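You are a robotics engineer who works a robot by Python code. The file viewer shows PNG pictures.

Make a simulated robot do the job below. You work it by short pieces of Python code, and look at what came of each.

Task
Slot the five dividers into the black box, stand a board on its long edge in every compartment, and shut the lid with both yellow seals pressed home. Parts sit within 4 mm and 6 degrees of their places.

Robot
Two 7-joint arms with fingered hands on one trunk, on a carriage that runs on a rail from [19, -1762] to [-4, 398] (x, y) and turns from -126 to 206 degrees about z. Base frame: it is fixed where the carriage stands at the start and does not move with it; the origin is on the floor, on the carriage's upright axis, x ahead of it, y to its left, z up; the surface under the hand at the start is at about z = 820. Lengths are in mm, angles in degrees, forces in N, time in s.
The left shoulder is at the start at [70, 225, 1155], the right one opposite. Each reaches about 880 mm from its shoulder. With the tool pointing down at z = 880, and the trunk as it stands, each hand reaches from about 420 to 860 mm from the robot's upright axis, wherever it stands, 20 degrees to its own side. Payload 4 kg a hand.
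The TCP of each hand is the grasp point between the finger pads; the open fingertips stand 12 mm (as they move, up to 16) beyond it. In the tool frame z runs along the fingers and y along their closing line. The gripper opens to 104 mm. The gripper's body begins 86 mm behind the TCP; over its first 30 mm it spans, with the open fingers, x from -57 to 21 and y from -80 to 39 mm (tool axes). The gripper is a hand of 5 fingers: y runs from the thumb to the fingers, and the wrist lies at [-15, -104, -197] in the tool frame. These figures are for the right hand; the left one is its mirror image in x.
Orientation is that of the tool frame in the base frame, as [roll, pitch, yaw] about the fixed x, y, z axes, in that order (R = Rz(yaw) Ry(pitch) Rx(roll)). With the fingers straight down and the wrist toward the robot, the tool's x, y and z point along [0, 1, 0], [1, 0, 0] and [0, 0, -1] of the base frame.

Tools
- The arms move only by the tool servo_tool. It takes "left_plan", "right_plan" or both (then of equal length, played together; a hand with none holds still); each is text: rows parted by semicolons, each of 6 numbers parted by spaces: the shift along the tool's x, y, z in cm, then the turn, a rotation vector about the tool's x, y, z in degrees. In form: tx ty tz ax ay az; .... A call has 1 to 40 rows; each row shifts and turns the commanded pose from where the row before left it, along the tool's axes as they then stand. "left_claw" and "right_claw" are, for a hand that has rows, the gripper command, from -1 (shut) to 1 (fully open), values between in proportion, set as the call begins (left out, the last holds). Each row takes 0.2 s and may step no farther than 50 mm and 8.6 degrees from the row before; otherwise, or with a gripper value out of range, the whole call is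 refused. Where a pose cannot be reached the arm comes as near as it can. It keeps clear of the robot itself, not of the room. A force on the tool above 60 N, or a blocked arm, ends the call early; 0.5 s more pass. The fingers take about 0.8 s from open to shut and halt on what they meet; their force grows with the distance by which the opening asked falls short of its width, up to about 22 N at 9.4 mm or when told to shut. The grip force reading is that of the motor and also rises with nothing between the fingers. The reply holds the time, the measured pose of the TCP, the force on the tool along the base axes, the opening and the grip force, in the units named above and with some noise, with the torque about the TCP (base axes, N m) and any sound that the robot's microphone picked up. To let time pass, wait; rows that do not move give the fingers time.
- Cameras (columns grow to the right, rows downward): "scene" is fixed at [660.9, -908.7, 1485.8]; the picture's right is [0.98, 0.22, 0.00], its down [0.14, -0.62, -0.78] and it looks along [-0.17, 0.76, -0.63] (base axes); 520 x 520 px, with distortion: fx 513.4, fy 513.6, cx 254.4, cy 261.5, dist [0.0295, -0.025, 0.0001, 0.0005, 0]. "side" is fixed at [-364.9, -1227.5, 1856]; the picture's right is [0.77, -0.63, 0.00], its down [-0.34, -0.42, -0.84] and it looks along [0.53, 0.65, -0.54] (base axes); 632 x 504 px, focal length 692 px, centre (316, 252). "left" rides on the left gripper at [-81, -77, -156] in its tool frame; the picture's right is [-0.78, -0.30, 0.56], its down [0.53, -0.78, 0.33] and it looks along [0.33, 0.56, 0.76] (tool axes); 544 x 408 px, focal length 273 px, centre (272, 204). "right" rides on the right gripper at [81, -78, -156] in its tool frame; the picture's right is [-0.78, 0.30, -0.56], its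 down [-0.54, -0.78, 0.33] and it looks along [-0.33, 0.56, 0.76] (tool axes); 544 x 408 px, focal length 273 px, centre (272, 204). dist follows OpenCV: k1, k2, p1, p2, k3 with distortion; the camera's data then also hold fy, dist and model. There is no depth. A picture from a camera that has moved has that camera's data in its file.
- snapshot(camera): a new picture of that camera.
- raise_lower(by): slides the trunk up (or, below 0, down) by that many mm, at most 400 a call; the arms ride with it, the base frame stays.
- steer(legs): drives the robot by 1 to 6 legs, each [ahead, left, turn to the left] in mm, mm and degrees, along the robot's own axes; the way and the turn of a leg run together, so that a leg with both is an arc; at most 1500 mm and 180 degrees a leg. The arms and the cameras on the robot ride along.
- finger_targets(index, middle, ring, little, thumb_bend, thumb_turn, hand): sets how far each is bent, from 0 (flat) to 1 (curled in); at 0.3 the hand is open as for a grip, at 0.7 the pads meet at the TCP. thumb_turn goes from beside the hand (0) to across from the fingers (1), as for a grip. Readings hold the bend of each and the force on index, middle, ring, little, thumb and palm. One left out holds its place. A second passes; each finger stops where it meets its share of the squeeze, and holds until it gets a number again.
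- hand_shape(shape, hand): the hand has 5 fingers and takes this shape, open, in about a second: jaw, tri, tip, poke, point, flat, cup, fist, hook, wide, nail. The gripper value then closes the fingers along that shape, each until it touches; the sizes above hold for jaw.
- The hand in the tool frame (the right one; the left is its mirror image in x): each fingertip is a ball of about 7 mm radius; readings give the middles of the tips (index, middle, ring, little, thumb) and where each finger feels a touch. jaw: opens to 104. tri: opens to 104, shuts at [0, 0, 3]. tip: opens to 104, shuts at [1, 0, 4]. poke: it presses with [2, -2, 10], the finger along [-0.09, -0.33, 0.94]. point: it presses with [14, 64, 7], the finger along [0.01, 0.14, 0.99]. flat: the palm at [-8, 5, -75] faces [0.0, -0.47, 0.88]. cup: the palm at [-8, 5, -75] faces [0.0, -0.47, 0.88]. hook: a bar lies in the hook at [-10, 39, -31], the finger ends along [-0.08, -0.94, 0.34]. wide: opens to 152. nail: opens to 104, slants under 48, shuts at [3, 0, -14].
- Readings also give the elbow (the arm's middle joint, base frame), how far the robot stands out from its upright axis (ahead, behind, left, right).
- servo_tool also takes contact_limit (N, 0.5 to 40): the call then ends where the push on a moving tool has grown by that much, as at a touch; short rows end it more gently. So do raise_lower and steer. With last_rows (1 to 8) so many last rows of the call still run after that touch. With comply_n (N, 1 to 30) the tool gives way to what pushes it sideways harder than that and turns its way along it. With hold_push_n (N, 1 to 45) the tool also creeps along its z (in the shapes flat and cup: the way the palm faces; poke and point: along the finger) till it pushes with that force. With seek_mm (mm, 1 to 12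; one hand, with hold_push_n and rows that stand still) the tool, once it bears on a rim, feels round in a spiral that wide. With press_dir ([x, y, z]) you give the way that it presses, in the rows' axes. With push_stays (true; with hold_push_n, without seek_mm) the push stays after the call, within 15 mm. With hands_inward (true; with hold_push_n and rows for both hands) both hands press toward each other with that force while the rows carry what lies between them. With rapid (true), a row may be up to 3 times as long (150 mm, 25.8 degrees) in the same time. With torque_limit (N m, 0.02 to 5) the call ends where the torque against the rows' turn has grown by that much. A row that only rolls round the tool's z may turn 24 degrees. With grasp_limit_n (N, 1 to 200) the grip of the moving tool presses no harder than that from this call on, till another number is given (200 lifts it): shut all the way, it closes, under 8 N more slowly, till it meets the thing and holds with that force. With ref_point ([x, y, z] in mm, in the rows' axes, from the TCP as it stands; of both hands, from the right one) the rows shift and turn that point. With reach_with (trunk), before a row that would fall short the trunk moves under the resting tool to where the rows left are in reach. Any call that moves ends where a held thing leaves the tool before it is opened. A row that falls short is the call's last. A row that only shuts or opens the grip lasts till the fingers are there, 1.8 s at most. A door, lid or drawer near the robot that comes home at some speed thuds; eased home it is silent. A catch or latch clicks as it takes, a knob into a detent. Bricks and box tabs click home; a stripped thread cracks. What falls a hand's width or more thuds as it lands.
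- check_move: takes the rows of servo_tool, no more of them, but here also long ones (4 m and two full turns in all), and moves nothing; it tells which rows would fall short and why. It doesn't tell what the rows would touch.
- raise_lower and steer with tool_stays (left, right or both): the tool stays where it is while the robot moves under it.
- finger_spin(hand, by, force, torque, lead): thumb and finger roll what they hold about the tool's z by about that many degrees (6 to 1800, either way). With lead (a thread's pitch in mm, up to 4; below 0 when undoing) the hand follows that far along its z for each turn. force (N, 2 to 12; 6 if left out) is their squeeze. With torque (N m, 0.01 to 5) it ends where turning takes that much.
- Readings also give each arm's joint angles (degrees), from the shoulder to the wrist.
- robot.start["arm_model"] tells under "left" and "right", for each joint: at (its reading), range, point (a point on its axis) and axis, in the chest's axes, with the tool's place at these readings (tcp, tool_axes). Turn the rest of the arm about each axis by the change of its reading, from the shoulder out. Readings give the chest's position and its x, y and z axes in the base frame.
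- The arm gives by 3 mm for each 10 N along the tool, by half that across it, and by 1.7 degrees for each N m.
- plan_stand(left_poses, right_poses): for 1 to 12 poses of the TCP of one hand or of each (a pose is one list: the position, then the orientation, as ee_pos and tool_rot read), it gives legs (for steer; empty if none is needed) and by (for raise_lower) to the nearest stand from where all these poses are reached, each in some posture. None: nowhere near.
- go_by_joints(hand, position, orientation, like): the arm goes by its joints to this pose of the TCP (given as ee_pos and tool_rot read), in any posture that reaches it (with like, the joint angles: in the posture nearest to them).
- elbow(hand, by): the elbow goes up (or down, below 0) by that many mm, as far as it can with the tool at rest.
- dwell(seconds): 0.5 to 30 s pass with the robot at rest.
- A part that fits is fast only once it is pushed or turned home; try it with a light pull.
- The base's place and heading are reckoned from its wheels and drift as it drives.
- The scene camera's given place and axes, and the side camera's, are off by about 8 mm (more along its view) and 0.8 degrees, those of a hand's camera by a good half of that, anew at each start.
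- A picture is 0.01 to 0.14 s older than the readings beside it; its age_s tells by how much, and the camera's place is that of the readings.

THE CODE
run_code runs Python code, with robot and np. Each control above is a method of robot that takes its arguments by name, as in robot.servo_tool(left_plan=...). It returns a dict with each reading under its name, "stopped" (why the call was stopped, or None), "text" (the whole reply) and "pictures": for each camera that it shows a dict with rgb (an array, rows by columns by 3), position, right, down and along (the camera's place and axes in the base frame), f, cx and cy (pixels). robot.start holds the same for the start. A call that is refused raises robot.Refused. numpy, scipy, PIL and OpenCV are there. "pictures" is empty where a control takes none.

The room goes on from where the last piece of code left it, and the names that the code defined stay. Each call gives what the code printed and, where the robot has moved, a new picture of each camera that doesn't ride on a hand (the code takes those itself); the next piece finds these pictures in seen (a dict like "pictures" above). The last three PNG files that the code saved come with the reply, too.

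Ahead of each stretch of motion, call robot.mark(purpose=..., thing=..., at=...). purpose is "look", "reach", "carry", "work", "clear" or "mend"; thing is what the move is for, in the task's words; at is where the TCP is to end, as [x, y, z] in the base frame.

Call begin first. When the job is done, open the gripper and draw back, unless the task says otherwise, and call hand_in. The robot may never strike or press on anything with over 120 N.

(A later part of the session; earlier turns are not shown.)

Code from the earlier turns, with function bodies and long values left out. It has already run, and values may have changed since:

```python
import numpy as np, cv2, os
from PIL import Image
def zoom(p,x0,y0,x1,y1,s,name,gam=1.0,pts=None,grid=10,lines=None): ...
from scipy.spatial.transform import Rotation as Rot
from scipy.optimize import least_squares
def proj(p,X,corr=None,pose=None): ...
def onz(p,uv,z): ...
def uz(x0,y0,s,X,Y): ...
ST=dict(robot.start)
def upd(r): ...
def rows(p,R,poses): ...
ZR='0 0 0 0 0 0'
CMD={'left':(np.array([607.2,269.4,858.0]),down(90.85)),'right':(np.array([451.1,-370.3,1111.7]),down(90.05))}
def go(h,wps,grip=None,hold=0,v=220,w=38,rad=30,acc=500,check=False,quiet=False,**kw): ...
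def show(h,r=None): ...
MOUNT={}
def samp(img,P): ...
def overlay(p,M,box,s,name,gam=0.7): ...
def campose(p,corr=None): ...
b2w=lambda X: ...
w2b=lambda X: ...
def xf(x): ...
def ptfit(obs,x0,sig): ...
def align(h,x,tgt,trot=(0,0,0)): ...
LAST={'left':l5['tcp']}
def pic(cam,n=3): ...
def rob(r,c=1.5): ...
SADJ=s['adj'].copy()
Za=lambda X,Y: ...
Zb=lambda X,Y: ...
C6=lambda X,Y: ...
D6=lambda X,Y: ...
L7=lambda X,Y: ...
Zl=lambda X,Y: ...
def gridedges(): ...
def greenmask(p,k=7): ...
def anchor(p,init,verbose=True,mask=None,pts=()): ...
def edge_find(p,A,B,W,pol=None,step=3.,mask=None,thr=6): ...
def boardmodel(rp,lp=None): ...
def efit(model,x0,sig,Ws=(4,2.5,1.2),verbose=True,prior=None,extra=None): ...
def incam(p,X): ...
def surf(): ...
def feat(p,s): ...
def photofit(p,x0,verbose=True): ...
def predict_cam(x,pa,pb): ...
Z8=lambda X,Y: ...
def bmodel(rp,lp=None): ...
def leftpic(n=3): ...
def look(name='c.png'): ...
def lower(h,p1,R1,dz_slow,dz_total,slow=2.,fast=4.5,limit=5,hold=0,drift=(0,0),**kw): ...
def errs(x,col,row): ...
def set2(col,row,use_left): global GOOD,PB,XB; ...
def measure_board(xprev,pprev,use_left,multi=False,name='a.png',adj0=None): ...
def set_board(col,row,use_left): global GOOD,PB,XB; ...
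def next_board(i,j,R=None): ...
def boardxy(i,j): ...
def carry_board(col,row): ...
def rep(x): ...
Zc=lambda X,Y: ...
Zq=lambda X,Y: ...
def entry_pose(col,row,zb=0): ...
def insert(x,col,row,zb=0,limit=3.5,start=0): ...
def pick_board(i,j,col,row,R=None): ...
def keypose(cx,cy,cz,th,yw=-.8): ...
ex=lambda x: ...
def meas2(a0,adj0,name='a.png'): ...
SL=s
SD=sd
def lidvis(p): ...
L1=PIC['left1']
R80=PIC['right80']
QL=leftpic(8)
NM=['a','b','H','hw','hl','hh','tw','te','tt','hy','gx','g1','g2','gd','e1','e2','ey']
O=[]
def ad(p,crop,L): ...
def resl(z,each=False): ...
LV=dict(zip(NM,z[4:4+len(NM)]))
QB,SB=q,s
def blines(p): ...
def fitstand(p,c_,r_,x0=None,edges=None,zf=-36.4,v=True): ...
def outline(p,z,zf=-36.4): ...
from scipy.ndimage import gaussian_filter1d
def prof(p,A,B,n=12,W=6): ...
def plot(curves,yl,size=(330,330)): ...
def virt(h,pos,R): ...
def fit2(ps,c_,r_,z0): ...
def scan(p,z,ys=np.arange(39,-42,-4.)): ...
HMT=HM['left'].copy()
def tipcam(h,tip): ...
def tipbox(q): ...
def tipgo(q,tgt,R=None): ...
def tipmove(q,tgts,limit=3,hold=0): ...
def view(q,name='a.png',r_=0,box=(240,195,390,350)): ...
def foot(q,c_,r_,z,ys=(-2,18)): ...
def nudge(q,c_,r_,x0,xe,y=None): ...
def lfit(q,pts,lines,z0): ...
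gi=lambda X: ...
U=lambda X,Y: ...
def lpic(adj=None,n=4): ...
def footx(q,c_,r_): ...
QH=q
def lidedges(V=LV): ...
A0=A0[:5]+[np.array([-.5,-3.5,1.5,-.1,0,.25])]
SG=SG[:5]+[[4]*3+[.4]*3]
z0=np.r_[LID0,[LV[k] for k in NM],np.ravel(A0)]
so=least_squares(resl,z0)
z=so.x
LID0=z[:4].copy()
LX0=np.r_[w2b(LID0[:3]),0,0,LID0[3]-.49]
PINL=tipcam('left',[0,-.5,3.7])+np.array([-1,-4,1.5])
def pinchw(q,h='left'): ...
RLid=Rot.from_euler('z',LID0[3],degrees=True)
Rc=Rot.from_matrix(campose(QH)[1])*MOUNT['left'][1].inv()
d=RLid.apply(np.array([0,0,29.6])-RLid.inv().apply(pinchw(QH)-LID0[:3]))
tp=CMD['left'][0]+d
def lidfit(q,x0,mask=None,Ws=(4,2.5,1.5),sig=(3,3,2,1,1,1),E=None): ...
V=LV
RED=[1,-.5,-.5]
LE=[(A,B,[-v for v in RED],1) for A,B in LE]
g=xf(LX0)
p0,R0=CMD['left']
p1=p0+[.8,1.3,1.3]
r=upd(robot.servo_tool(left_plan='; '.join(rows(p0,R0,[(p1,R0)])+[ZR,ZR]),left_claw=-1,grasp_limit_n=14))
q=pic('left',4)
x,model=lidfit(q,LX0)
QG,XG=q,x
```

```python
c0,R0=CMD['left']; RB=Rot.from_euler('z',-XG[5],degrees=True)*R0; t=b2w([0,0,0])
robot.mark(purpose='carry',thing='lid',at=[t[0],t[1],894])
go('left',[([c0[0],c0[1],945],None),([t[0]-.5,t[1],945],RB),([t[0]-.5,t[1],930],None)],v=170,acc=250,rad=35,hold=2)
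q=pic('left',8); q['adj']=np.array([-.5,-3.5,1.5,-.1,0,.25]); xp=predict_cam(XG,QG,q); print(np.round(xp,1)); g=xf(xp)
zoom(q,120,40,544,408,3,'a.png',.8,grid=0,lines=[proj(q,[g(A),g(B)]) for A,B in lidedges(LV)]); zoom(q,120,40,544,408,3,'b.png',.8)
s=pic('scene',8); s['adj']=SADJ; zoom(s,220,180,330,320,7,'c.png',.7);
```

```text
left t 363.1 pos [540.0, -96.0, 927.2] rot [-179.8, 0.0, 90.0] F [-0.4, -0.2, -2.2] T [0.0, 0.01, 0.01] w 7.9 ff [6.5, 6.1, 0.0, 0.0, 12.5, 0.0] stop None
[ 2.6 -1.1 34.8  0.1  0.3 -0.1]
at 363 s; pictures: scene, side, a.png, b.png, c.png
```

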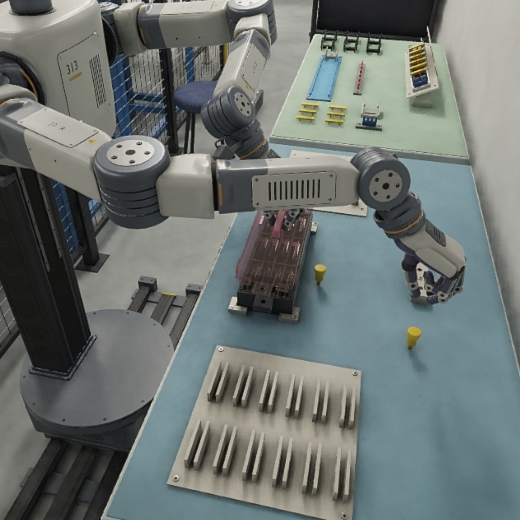

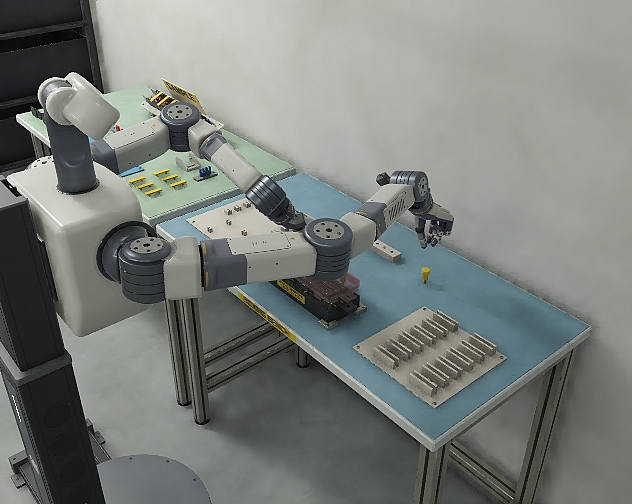

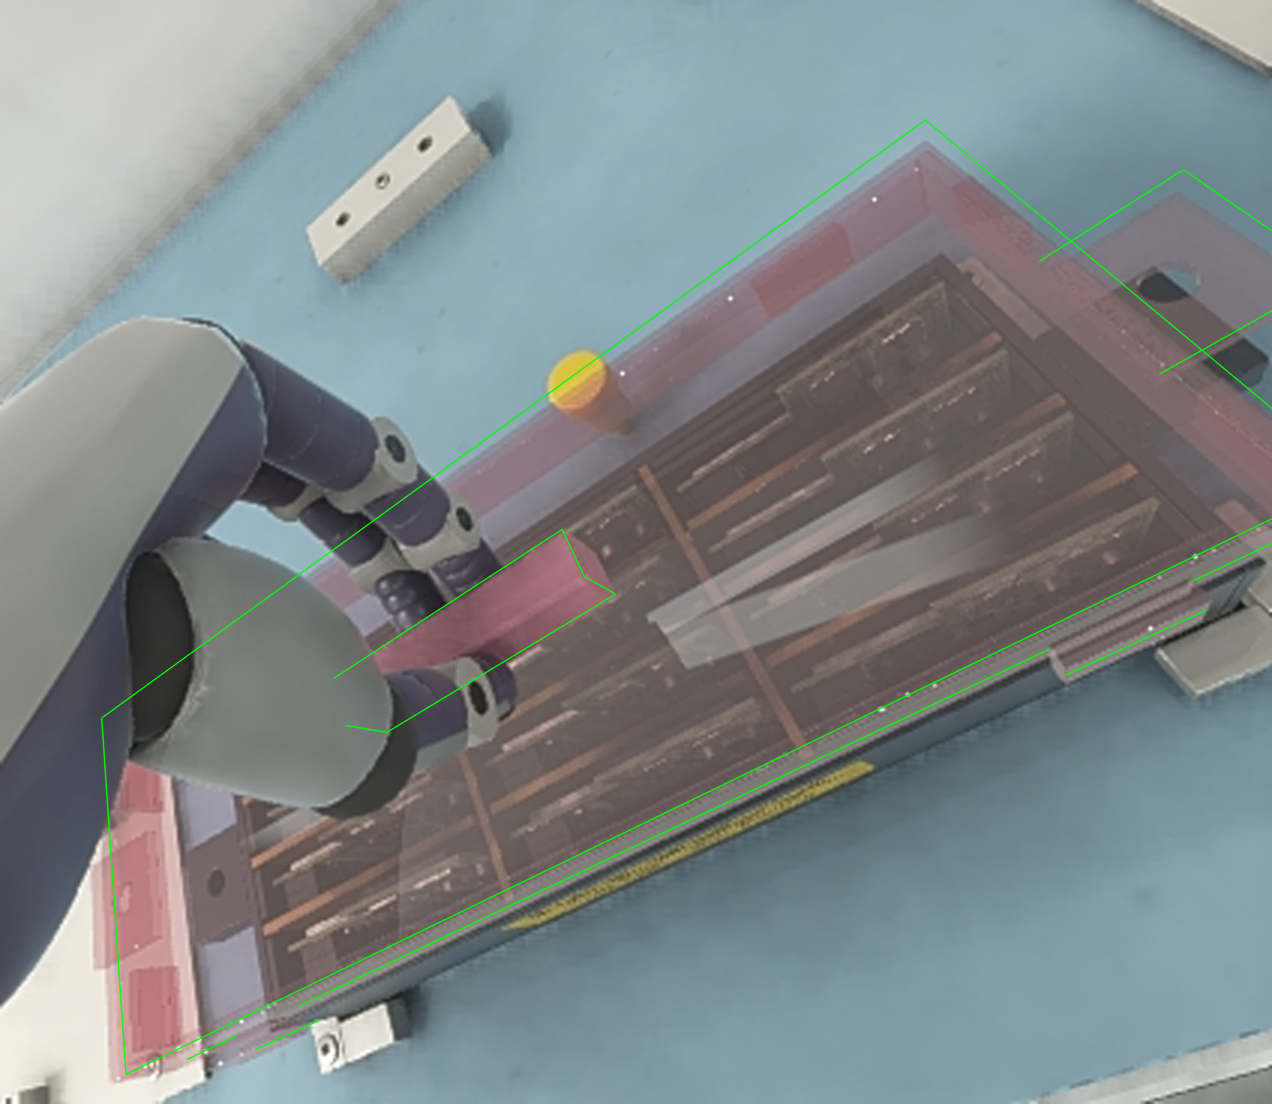

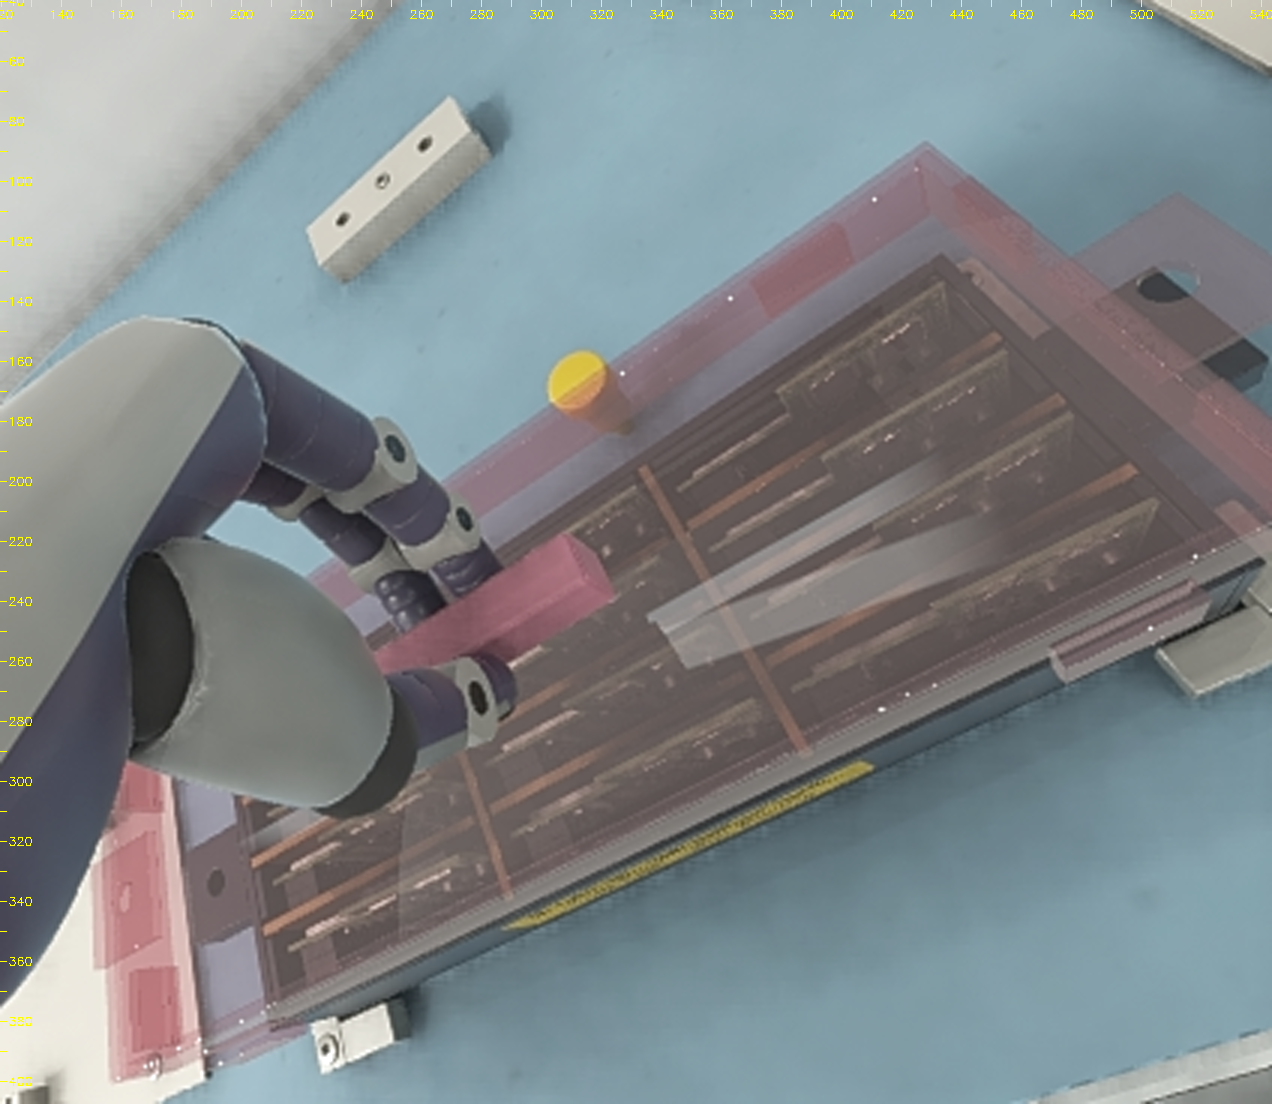

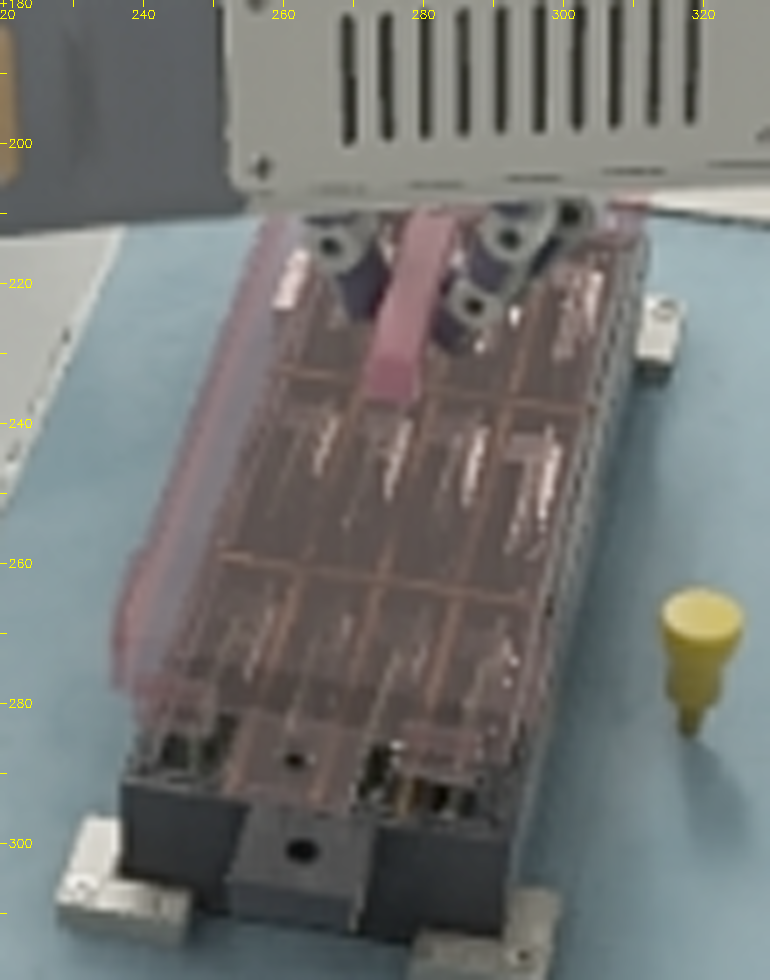

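```python
Q1=q; S1=s; zoom(q,400,70,544,290,6,'a.png',.9); zoom(q,140,290,300,408,7,'b.png',.9);
```

```text
at 363 s; pictures: a.png, b.png
```

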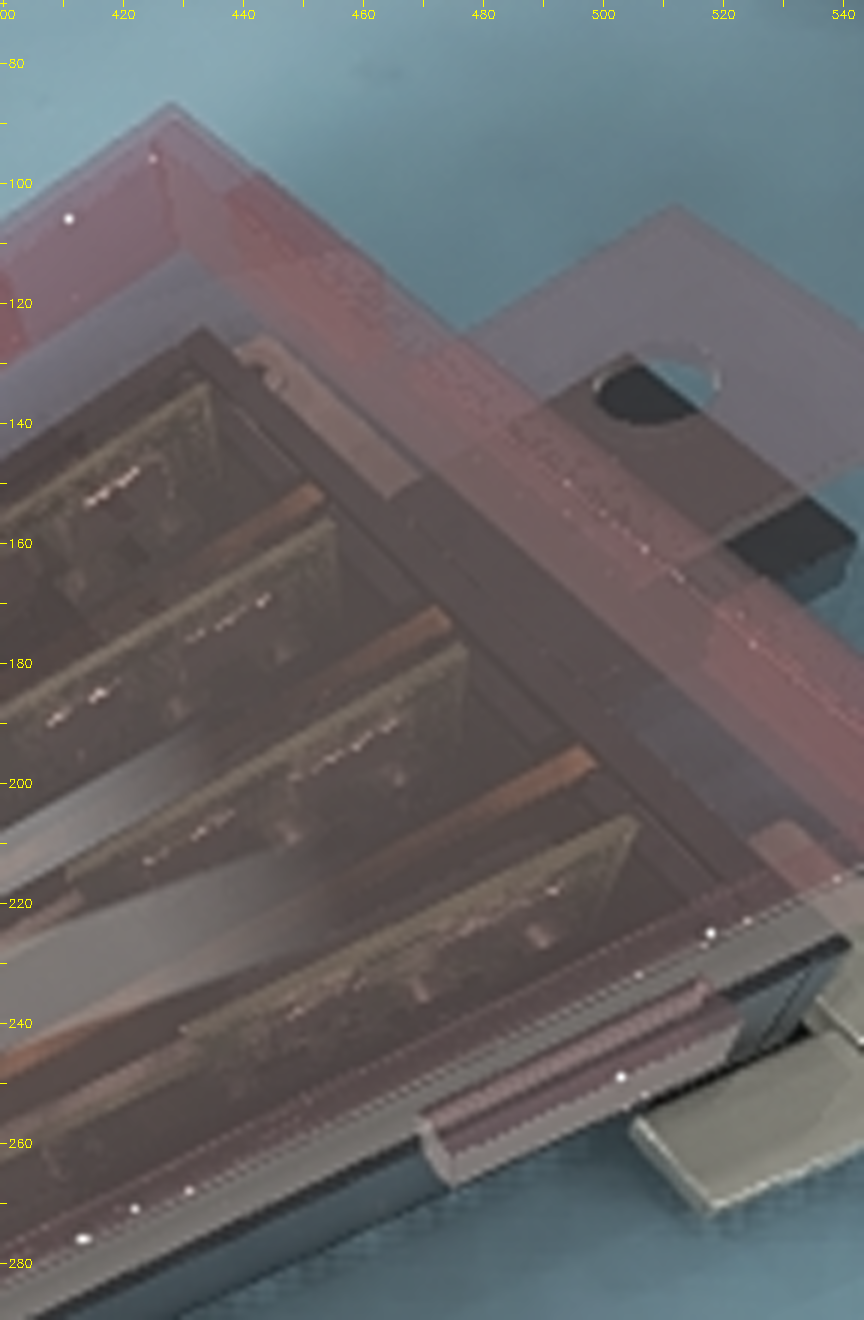

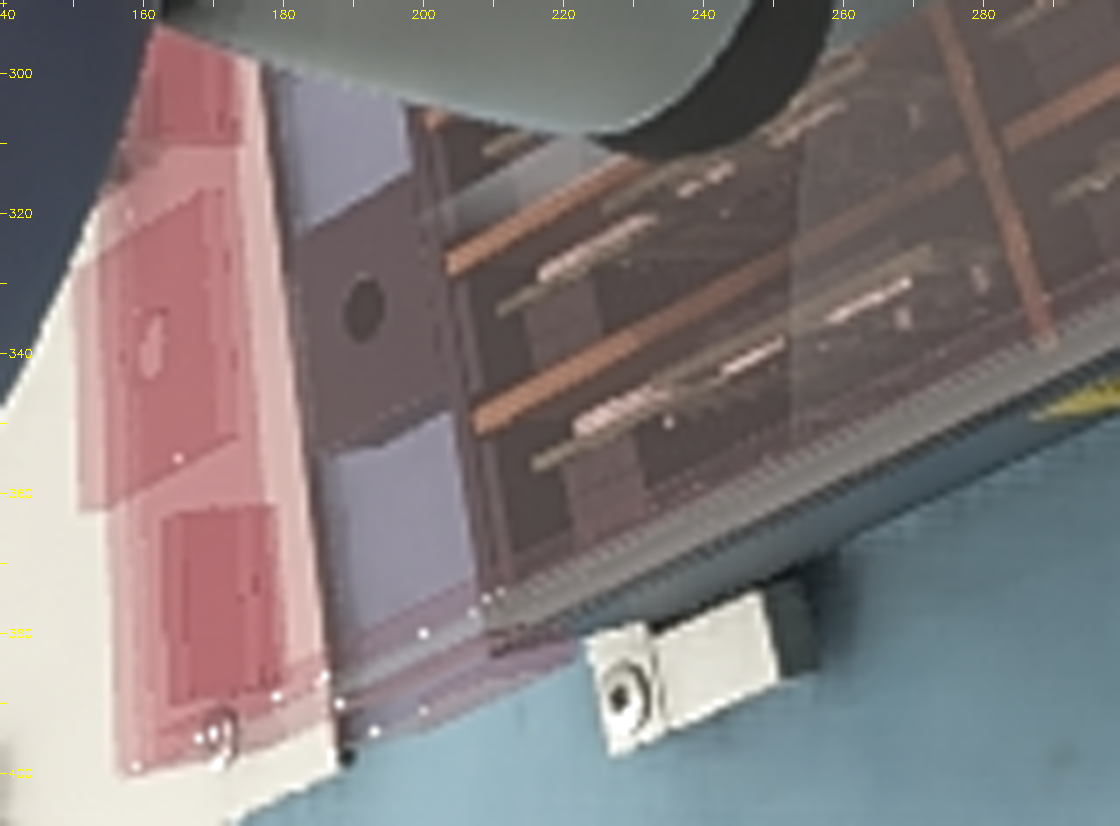

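```python
Ua=lambda X,Y:np.array(uz(400,70,6,X,Y)); Ub=lambda X,Y:np.array(uz(140,290,7,X,Y))
BP=[([50.7,-142.7,0],Ua(203,325)),([-50.7,-142.7,0],Ua(852,942)),([15.9,-170.8,.5],Ua(632,352)),([-15.9,-170.8,.5],Ua(858,542)),([22.3,-138.2,.5],Ua(317,490)),([0,-138.2,.5],Ua(443,614)),([-22.3,-138.2,.5],Ua(589,754)),
 ([0,157.4,.5],Ub(365,308)),([15.9,170.8,.5],Ub(291,241)),([0,138.2,.5],Ub(447,266)),([-22.3,138.2,.5],Ub(476,423)),([-50.7,142.7,0],Ub(490,657)),([-46.2,45.15,.5],Ub(1047,343))]
def camfit(q,BP,a0):
    def res(d): ps=campose(dict(q,adj=d)); return np.r_[rob(np.concatenate([(proj(q,b2w(X),pose=ps)[0]-uv)/.4 for X,uv in BP]),2),(d-a0)/[3,3,3,.4,.4,.4]]
    q['adj']=least_squares(res,a0).x; print('adj',np.round(q['adj'],2),[np.round(proj(q,b2w(X))[0]-uv,1).tolist() for X,uv in BP])
camfit(q,BP,q['adj'].copy())
ev=lambda e:eval(e,{},LV)
LP=[('a,-b,H',Ua(172,101)),('tw,-te,tt',Ua(676,204)),('0,-hy,tt/2',Ua(657,385)),('-gx,-g1,-gd',Ua(452,1187)),('-a,b,H',Ub(116,778)),('-tw,te,tt',Ub(79,513)),('tw,te,tt',Ub(75,272)),('0,hy,tt/2',Ub(152,346))]
xp=predict_cam(XG,QG,q); x=ptfit([(q,ev(e),uv) for e,uv in LP],xp,np.array([5,5,5,5,5,5.])); print(np.round(xp,1),np.round(x,2),[np.round(proj(q,xf(x)(ev(e)))[0]-uv,1).tolist() for e,uv in LP])
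LE=[(A,B,None,w) for A,B,_,w in LE]
x2,model=lidfit(q,x,Ws=(1.6,1.3),sig=(1,1,1,.5,.5,.5)); print(np.round(x2,2),[(len(r),round(float(np.median(r)),1)) if len(r) else 0 for r in efit.res])
print('pinch',Rot.from_euler('xyz',x2[3:],degrees=True).inv().apply(w2b(pinchw(q))-x2[:3]))
overlay(q,model(x2),(140,60,544,408),3,'a.png',.9)
g=xf(x2); s=S1; zoom(s,220,200,330,320,8,'b.png',.7,lines=[proj(s,[g(A),g(B)]) for A,B in lidedges(LV)],pts=proj(s,[g([0,-157.6,1.4]),b2w([0,-157.4,.5])]));
```

```text
adj [0.1 1.1 0.7 0.  0.3 0.1] [[0.3, 0.3], [0.1, 1.1], [-0.6, 0.1], [0.9, -0.5], [-0.5, -0.6], [-0.1, -0.2], [-0.2, 0.4], [-0.5, 0.3], [-0.1, -0.3], [0.2, -0.8], [-0.1, -0.3], [0.4, 0.1], [0.8, 0.7]]
[-1.5 -0.4 33.1 -0.2  0.3 -0.1] [-3.   0.4 32.6  1.1  2.7  0.2] [[-0.1, -0.1], [-0.1, -0.5], [0.1, 0.9], [0.1, -0.3], [-0.2, 0.1], [0.2, 0.4], [0.0, -0.8], [-0.0, 0.3]]
[-3.1  0.6 32.8  1.1  2.6  0.3] [(59, 0.0), (90, 0.1), (14, 0.1), (13, -0.0), (8, -0.1), (11, -0.0), (7, -0.1), (5, 0.3), (10, 0.1)]
pinch [ 0.8 -0.8 29.3]
at 363 s; pictures: a.png, b.png
```

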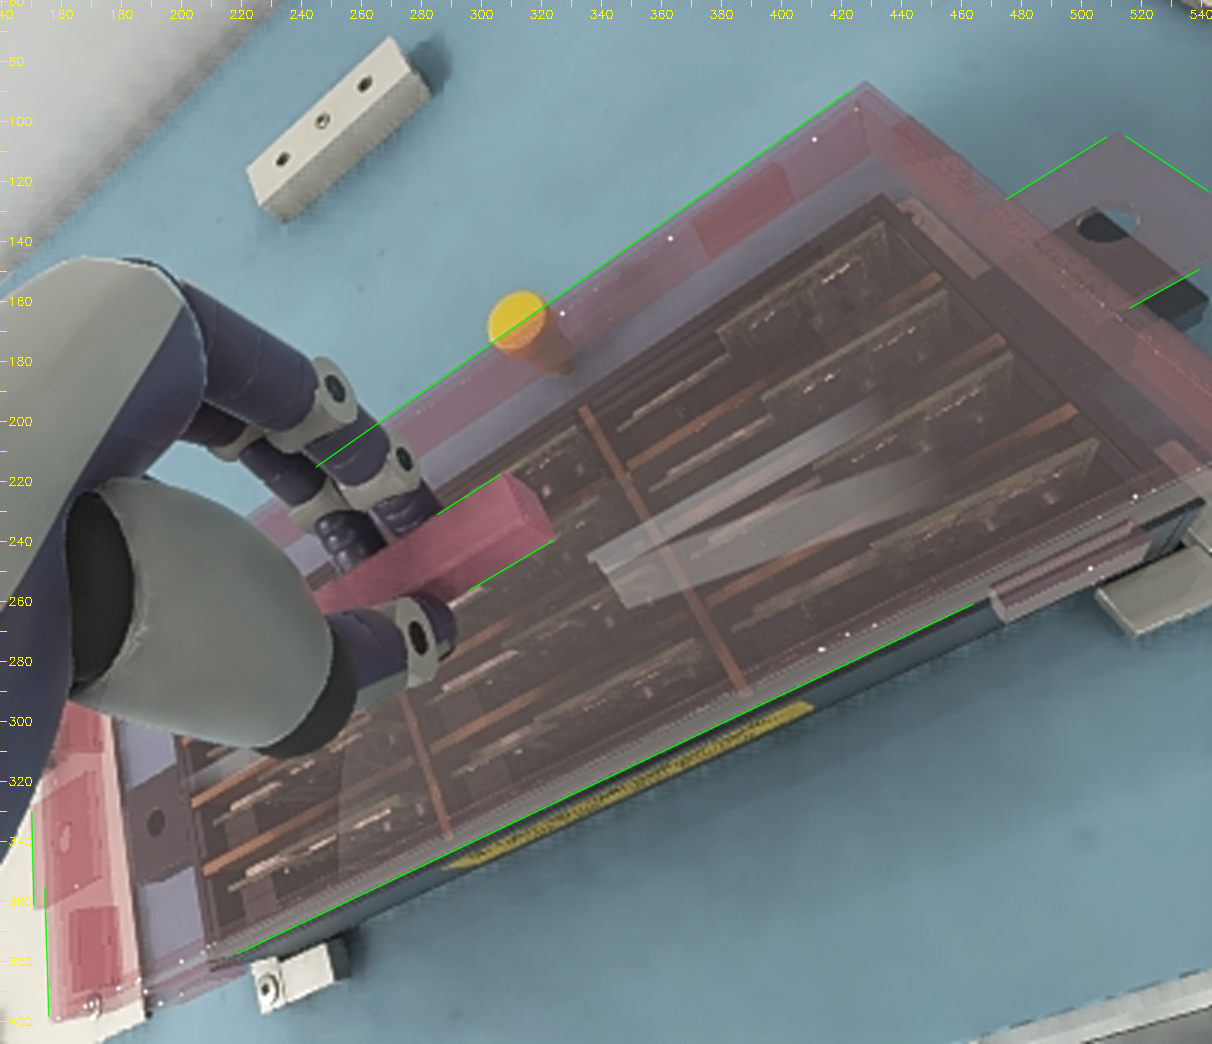

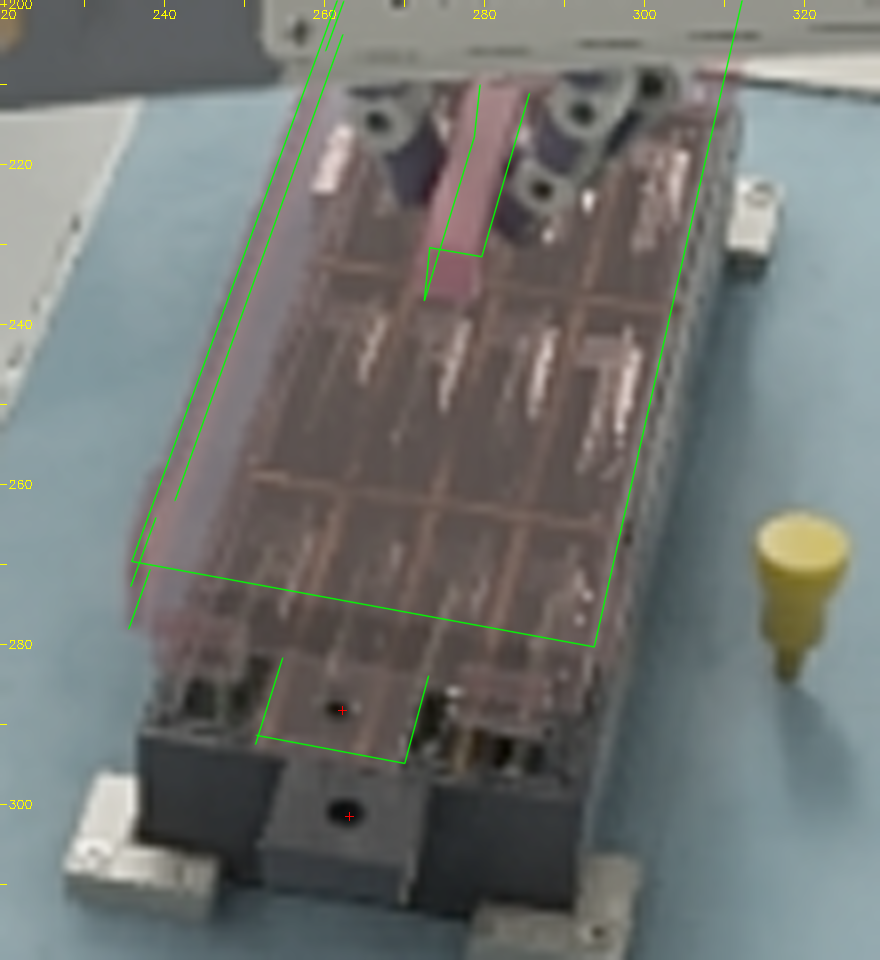

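```python
def ridgeO(p,A,B,W,mask):
    img=p['rgb'].astype(float); a,b=proj(p,[A,B]); L=np.linalg.norm(b-a); n=max(2,int(L/3)); ts=(np.arange(n)+.5)/n
    U=proj(p,np.array(A)+ts[:,None]*(np.array(B)-np.array(A))); d=(b-a)/L; nr=np.array([d[1],-d[0]]); o=np.arange(-W-7,W+7.01,.25); out=[]
    for t,u in zip(ts,U):
        if not(8<u[0]<535 and 8<u[1]<399) or mask[int(u[1]),int(u[0])]: continue
        pr=np.mean([samp(img,u+k*d+o[:,None]*nr) for k in(-1,0,1)],0); f=1.5*pr[:,0]-.5*pr[:,1]-pr[:,2]
        m=gaussian_filter1d(f,4)-gaussian_filter1d(f,14); i=int(np.argmax(np.where(np.abs(o)<=W,m,-99)))
        if m[i]<4 or m[i]<m[i-1] or m[i]<m[i+1]: continue
        den=m[i-1]-2*m[i]+m[i+1]; out.append((t,u+(o[i]+(.125*(m[i-1]-m[i+1])/den if den<0 else 0))*nr,nr))
    return out
RG=[([x,y0,.5],[x,y1,.5]) for x in(-22.3,0,22.3) for y0,y1 in[(-137,-95),(-90,-50),(-40,40),(50,137)]]+[([-44,y,.5],[44,y,.5]) for y in(-45.15,45.15)]
def anchorL(q,a0,mask,BP=(),Ws=(4,2.5,1.5)):
    q['adj']=np.array(a0,float)
    for W in Ws:
        F=[ridgeO(q,b2w(A),b2w(B),W,mask) for A,B in RG]
        def res(d,each=False):
            ps=campose(dict(q,adj=d)); r=[]
            for (A,B),f in zip(RG,F):
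                if not f: r.append(np.zeros(0)); continue
                t=np.array([k[0] for k in f]); e=(proj(q,b2w(np.array(A)+t[:,None]*(np.array(B)-np.array(A))),pose=ps)-np.array([k[1] for k in f]))@f[0][2]
                r.append(e if each else rob(e/.4,max(1.5,W))*min(1,np.sqrt(5/len(f))))
            if each: return r
            return np.concatenate(r+[rob((proj(q,b2w(X),pose=ps)[0]-uv)/.4,2) for X,uv in BP]+[(d-a0)/np.array([2,2,2,.25,.25,.25])])
        q['adj']=least_squares(res,q['adj']).x
    print('adj',np.round(q['adj'],2),[(len(e),round(float(np.median(e)),1)) if len(e) else 0 for e in res(q['adj'],True)])
a1=Q1['adj'].copy(); anchorL(Q1,a1,HMT,BP); anchorL(Q1,a1,HMT); anchorL(Q1,a1,HMT,BP)
XL,_=lidfit(Q1,predict_cam(x2,dict(Q1,adj=a1),Q1),Ws=(1.6,1.3),sig=(1,1,1,.5,.5,.5)); print(np.round(XL,2))
LAST['left']=Q1['tcp']; tp,tR=align('left',XL,[0,0,12],(0,0,0)); print(tp-CMD['left'][0])
go('left',[(tp+[0,0,12],tR),(tp,None)],v=35,w=6,acc=100,rad=5,hold=1)
q=pic('left',8); Q2=q; anchorL(q,Q1['adj'],HMT); xp=predict_cam(XL,Q1,q); x,model=lidfit(q,xp,Ws=(2.5,1.6,1.3),sig=(1,1,1,.7,.7,.7)); print(np.round(xp,1),np.round(x,2),[(len(r),round(float(np.median(r)),1)) if len(r) else 0 for r in efit.res])
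zoom(q,140,60,544,408,3,'a.png',.9,lines=[proj(q,[m[1],m[2]]) for m in model(x)]+[proj(q,[b2w(A),b2w(B)]) for A,B in RG])
s=pic('scene',8); s['adj']=SADJ; S2=s; g=xf(x); zoom(s,220,240,310,320,11,'b.png',.7,pts=proj(s,[g([0,-157.6,1.4]),b2w([0,-157.4,.5])]));
```

```text
adj [ 0.3  3.  -0.   0.5  0.1 -0.1] [(11, 0.7), (17, 0.1), (16, 0.2), (25, 0.2), (5, 0.1), (16, -0.1), (6, -0.2), (10, -0.4), (5, -0.3), (16, -0.4), (3, -0.6), 0, (34, 0.1), (14, -0.4)]
adj [-0.7  2.7 -1.3  0.5  0.3 -0.1] [(10, 0.5), (18, 0.0), (16, 0.2), (25, 0.2), (4, 0.1), (16, -0.0), (6, -0.0), (10, -0.2), (5, -0.2), (16, -0.2), (3, -0.4), (1, -1.5), (34, 0.3), (14, -0.7)]
adj [ 0.3  3.  -0.   0.5  0.1 -0.1] [(11, 0.7), (17, 0.1), (16, 0.2), (25, 0.2), (5, 0.1), (16, -0.1), (6, -0.2), (10, -0.4), (5, -0.3), (16, -0.4), (3, -0.6), 0, (34, 0.1), (14, -0.4)]
[-3.3  0.7 33.1  1.   2.1  0.2]
[  2.1  -0.1 -21. ]
left t 364.8 pos [543.6, -97.1, 906.2] rot [178.0, 0.7, 90.0] F [0.4, -0.1, -2.4] T [-0.01, 0.01, -0.08] w 7.9 ff [6.6, 5.9, 0.0, 0.1, 12.6, 0.0] stop None
adj [ 0.7  3.3 -1.3  0.9 -0.1 -0.1] [(10, 0.1), (20, 0.0), (17, 0.2), (24, 0.3), (5, 0.1), (18, -0.9), 0, (16, -0.1), (3, 0.1), (17, -0.2), (1, -0.1), (5, -0.3), (36, 0.2), (13, -0.3)]
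[ 1.1 -1.1 12.9 -0.  -0.7  0. ] [ 1.1 -1.  12.9  0.1 -0.5  0. ] [(57, 0.0), (90, 0.2), (14, 0.2), (13, -0.1), (8, -0.0), (11, -0.0), (7, -0.3), (5, 0.3), (10, -0.1)]
at 365 s; pictures: scene, side, a.png, b.png
```

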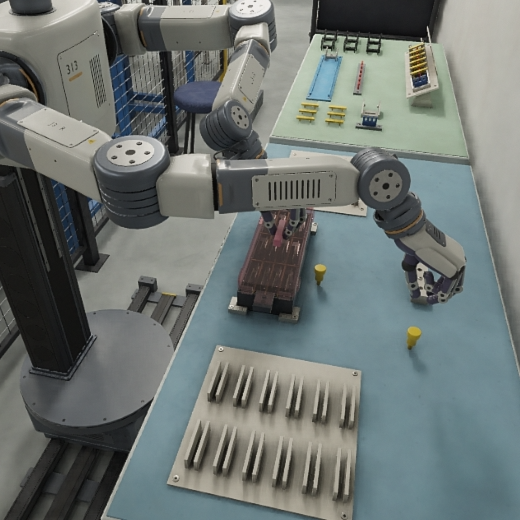

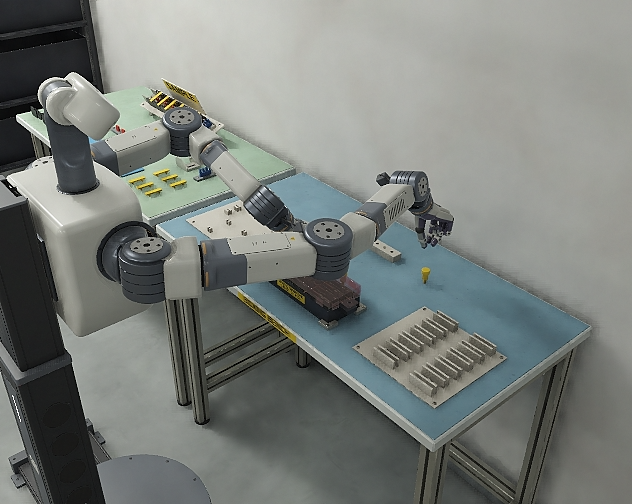

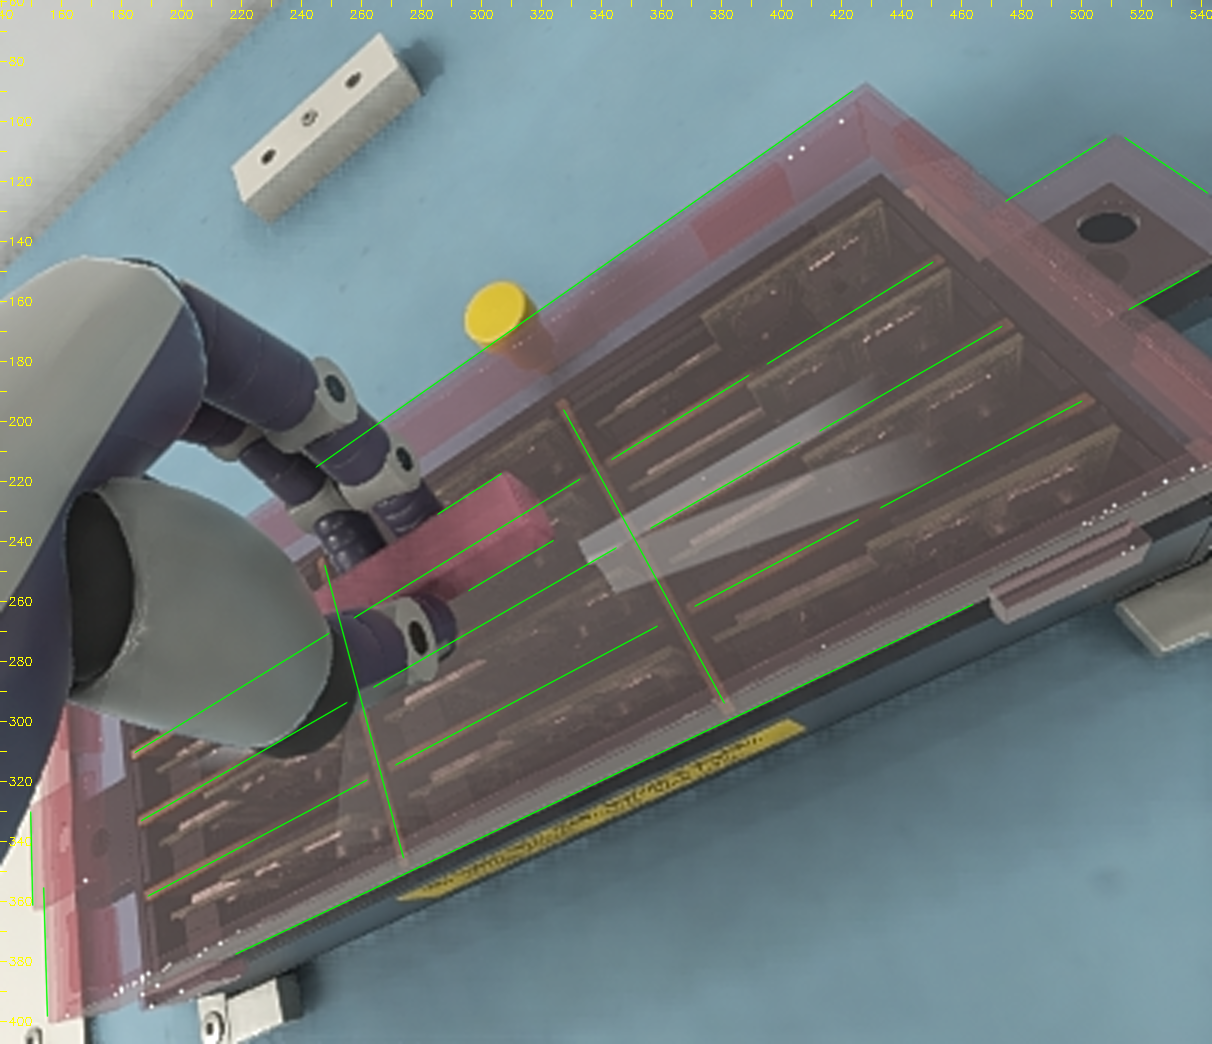

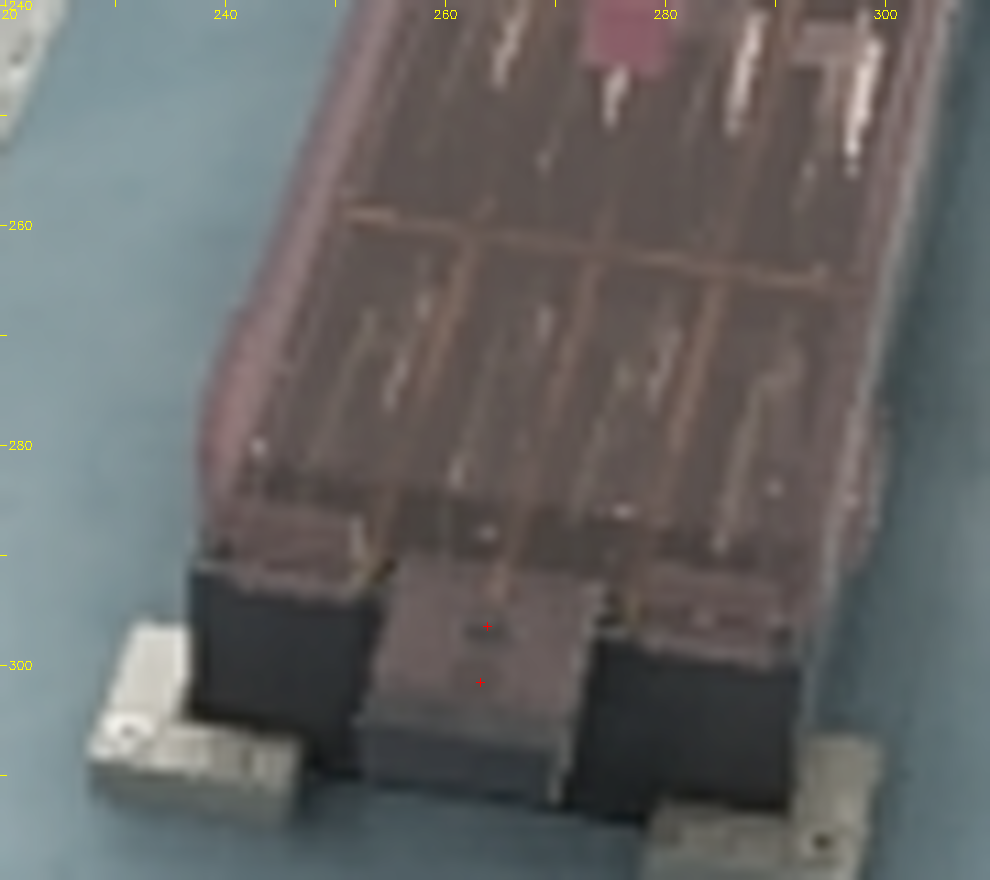

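```python
zoom(q,400,70,544,290,6,'a.png',.9); zoom(q,140,290,300,408,7,'b.png',.9); XL2=x
```

```text
at 365 s; pictures: a.png, b.png
```

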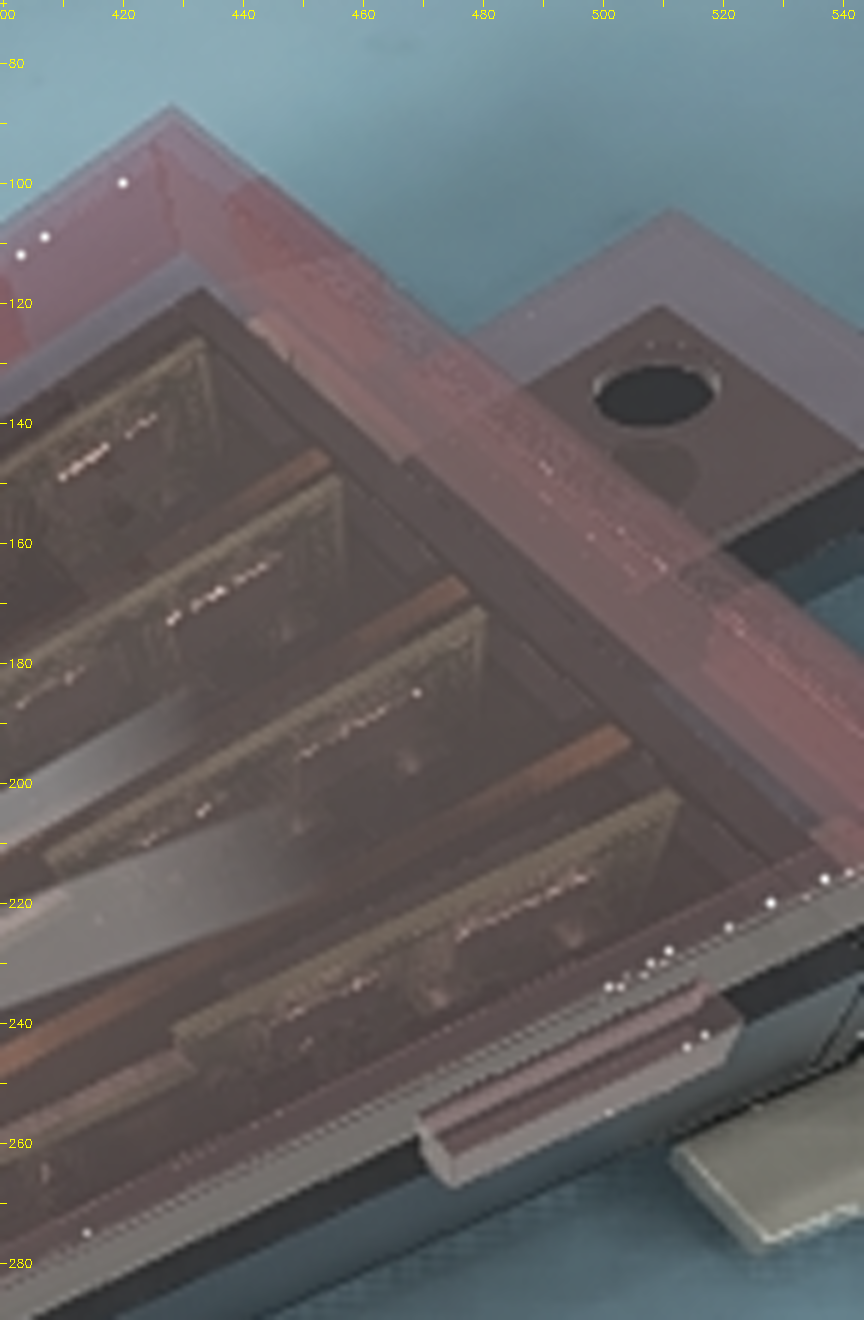

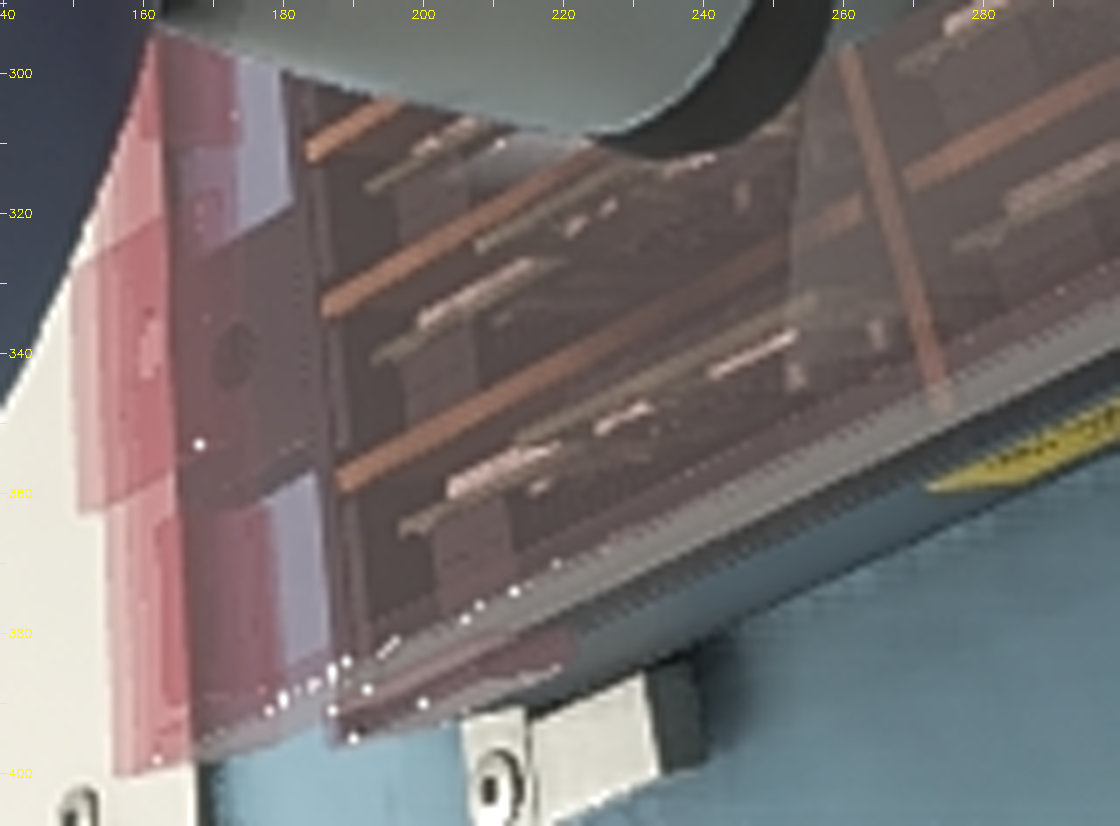

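```python
BP2=[([50.7,-142.7,0],Ua(203,287)),([15.9,-170.8,.5],Ua(662,304)),([22.3,-138.2,.5],Ua(325,456)),([0,-138.2,.5],Ua(463,584)),([-22.3,-138.2,.5],Ua(622,732)),([0,157.4,.5],Ub(235,356)),([22.3,138.2,.5],Ub(308,157)),([0,138.2,.5],Ub(324,309)),([-22.3,138.2,.5],Ub(340,483)),([-46.2,45.15,.5],Ub(943,406))]
old=dict(q); 
for mode in(0,1):
    if mode==0: camfit(q,BP2,np.array([.3,2,0,.3,.1,0]))
    else: anchorL(q,np.array([.3,2,0,.3,.1,0]),HMT,BP2)
    x,model=lidfit(q,predict_cam(XL2,old,q),Ws=(1.6,1.3),sig=(1,1,1,.7,.7,.7)); print(np.round(x,2))
    print(' -x rim edge',[np.round(w2b(onz(q,uv,862.5)),1) for uv in(Ua(790,988),Ua(200,1277))])
    g=xf(x); print(' guide',[np.round(w2b(g(v)),1) for v in([-55.2,-110,-6.1],[-55.2,110,-6.1])])
XL2=x
# scene: hole centres
def darkc(s,u,v,r=3.2):
    im=cv2.resize(s['rgb'][v-6:v+7,u-6:u+7].astype(np.float32),None,fx=8,fy=8,interpolation=cv2.INTER_CUBIC); return im
Image.fromarray(np.hstack([zoom(S_,250,286,278,312,18,None,.5) for S_ in(SB,S2)])).save('a.png'); print(proj(S2,[g([0,-157.6,1.4]),b2w([0,-157.4,.5])]))
```

```text
adj [ 1.1  1.4 -0.1  0.4 -0.1  0. ] [[0.1, 0.4], [0.2, 0.0], [-0.7, -0.7], [-0.4, -0.3], [0.2, 0.3], [-0.5, 0.4], [0.1, -1.4], [-0.0, -0.4], [0.1, -0.2], [0.6, 1.1]]
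[ 1.4 -0.8 12.1  0.4 -0.   0.2]
 -x rim edge [array([ -49.4, -132.5,    0. ]), array([-50.5, -76.1,   0. ])]
 guide [array([ -53.4, -110.9,    5.2]), array([-54.1, 109. ,   6.8])]
adj [ 1.6  2.8 -0.6  0.8 -0.2 -0.1] [(10, 0.3), (20, 0.2), (17, 0.2), (24, 0.3), (5, 0.1), (18, -0.9), 0, (15, -0.1), (3, -0.1), (17, -0.4), (1, -0.2), (5, -0.4), (36, 0.1), (13, -0.2)]
[ 1.3 -0.8 12.2  0.4 -0.5  0.1]
 -x rim edge [array([ -49.5, -132.4,    0. ]), array([-50.6, -76.1,   0. ])]
 guide [array([ -53.6, -110.9,    5. ]), array([-54.1, 109.1,   6.4])]
[[264.2 297. ]
 [263.2 301.5]]
at 365 s; pictures: a.png
```

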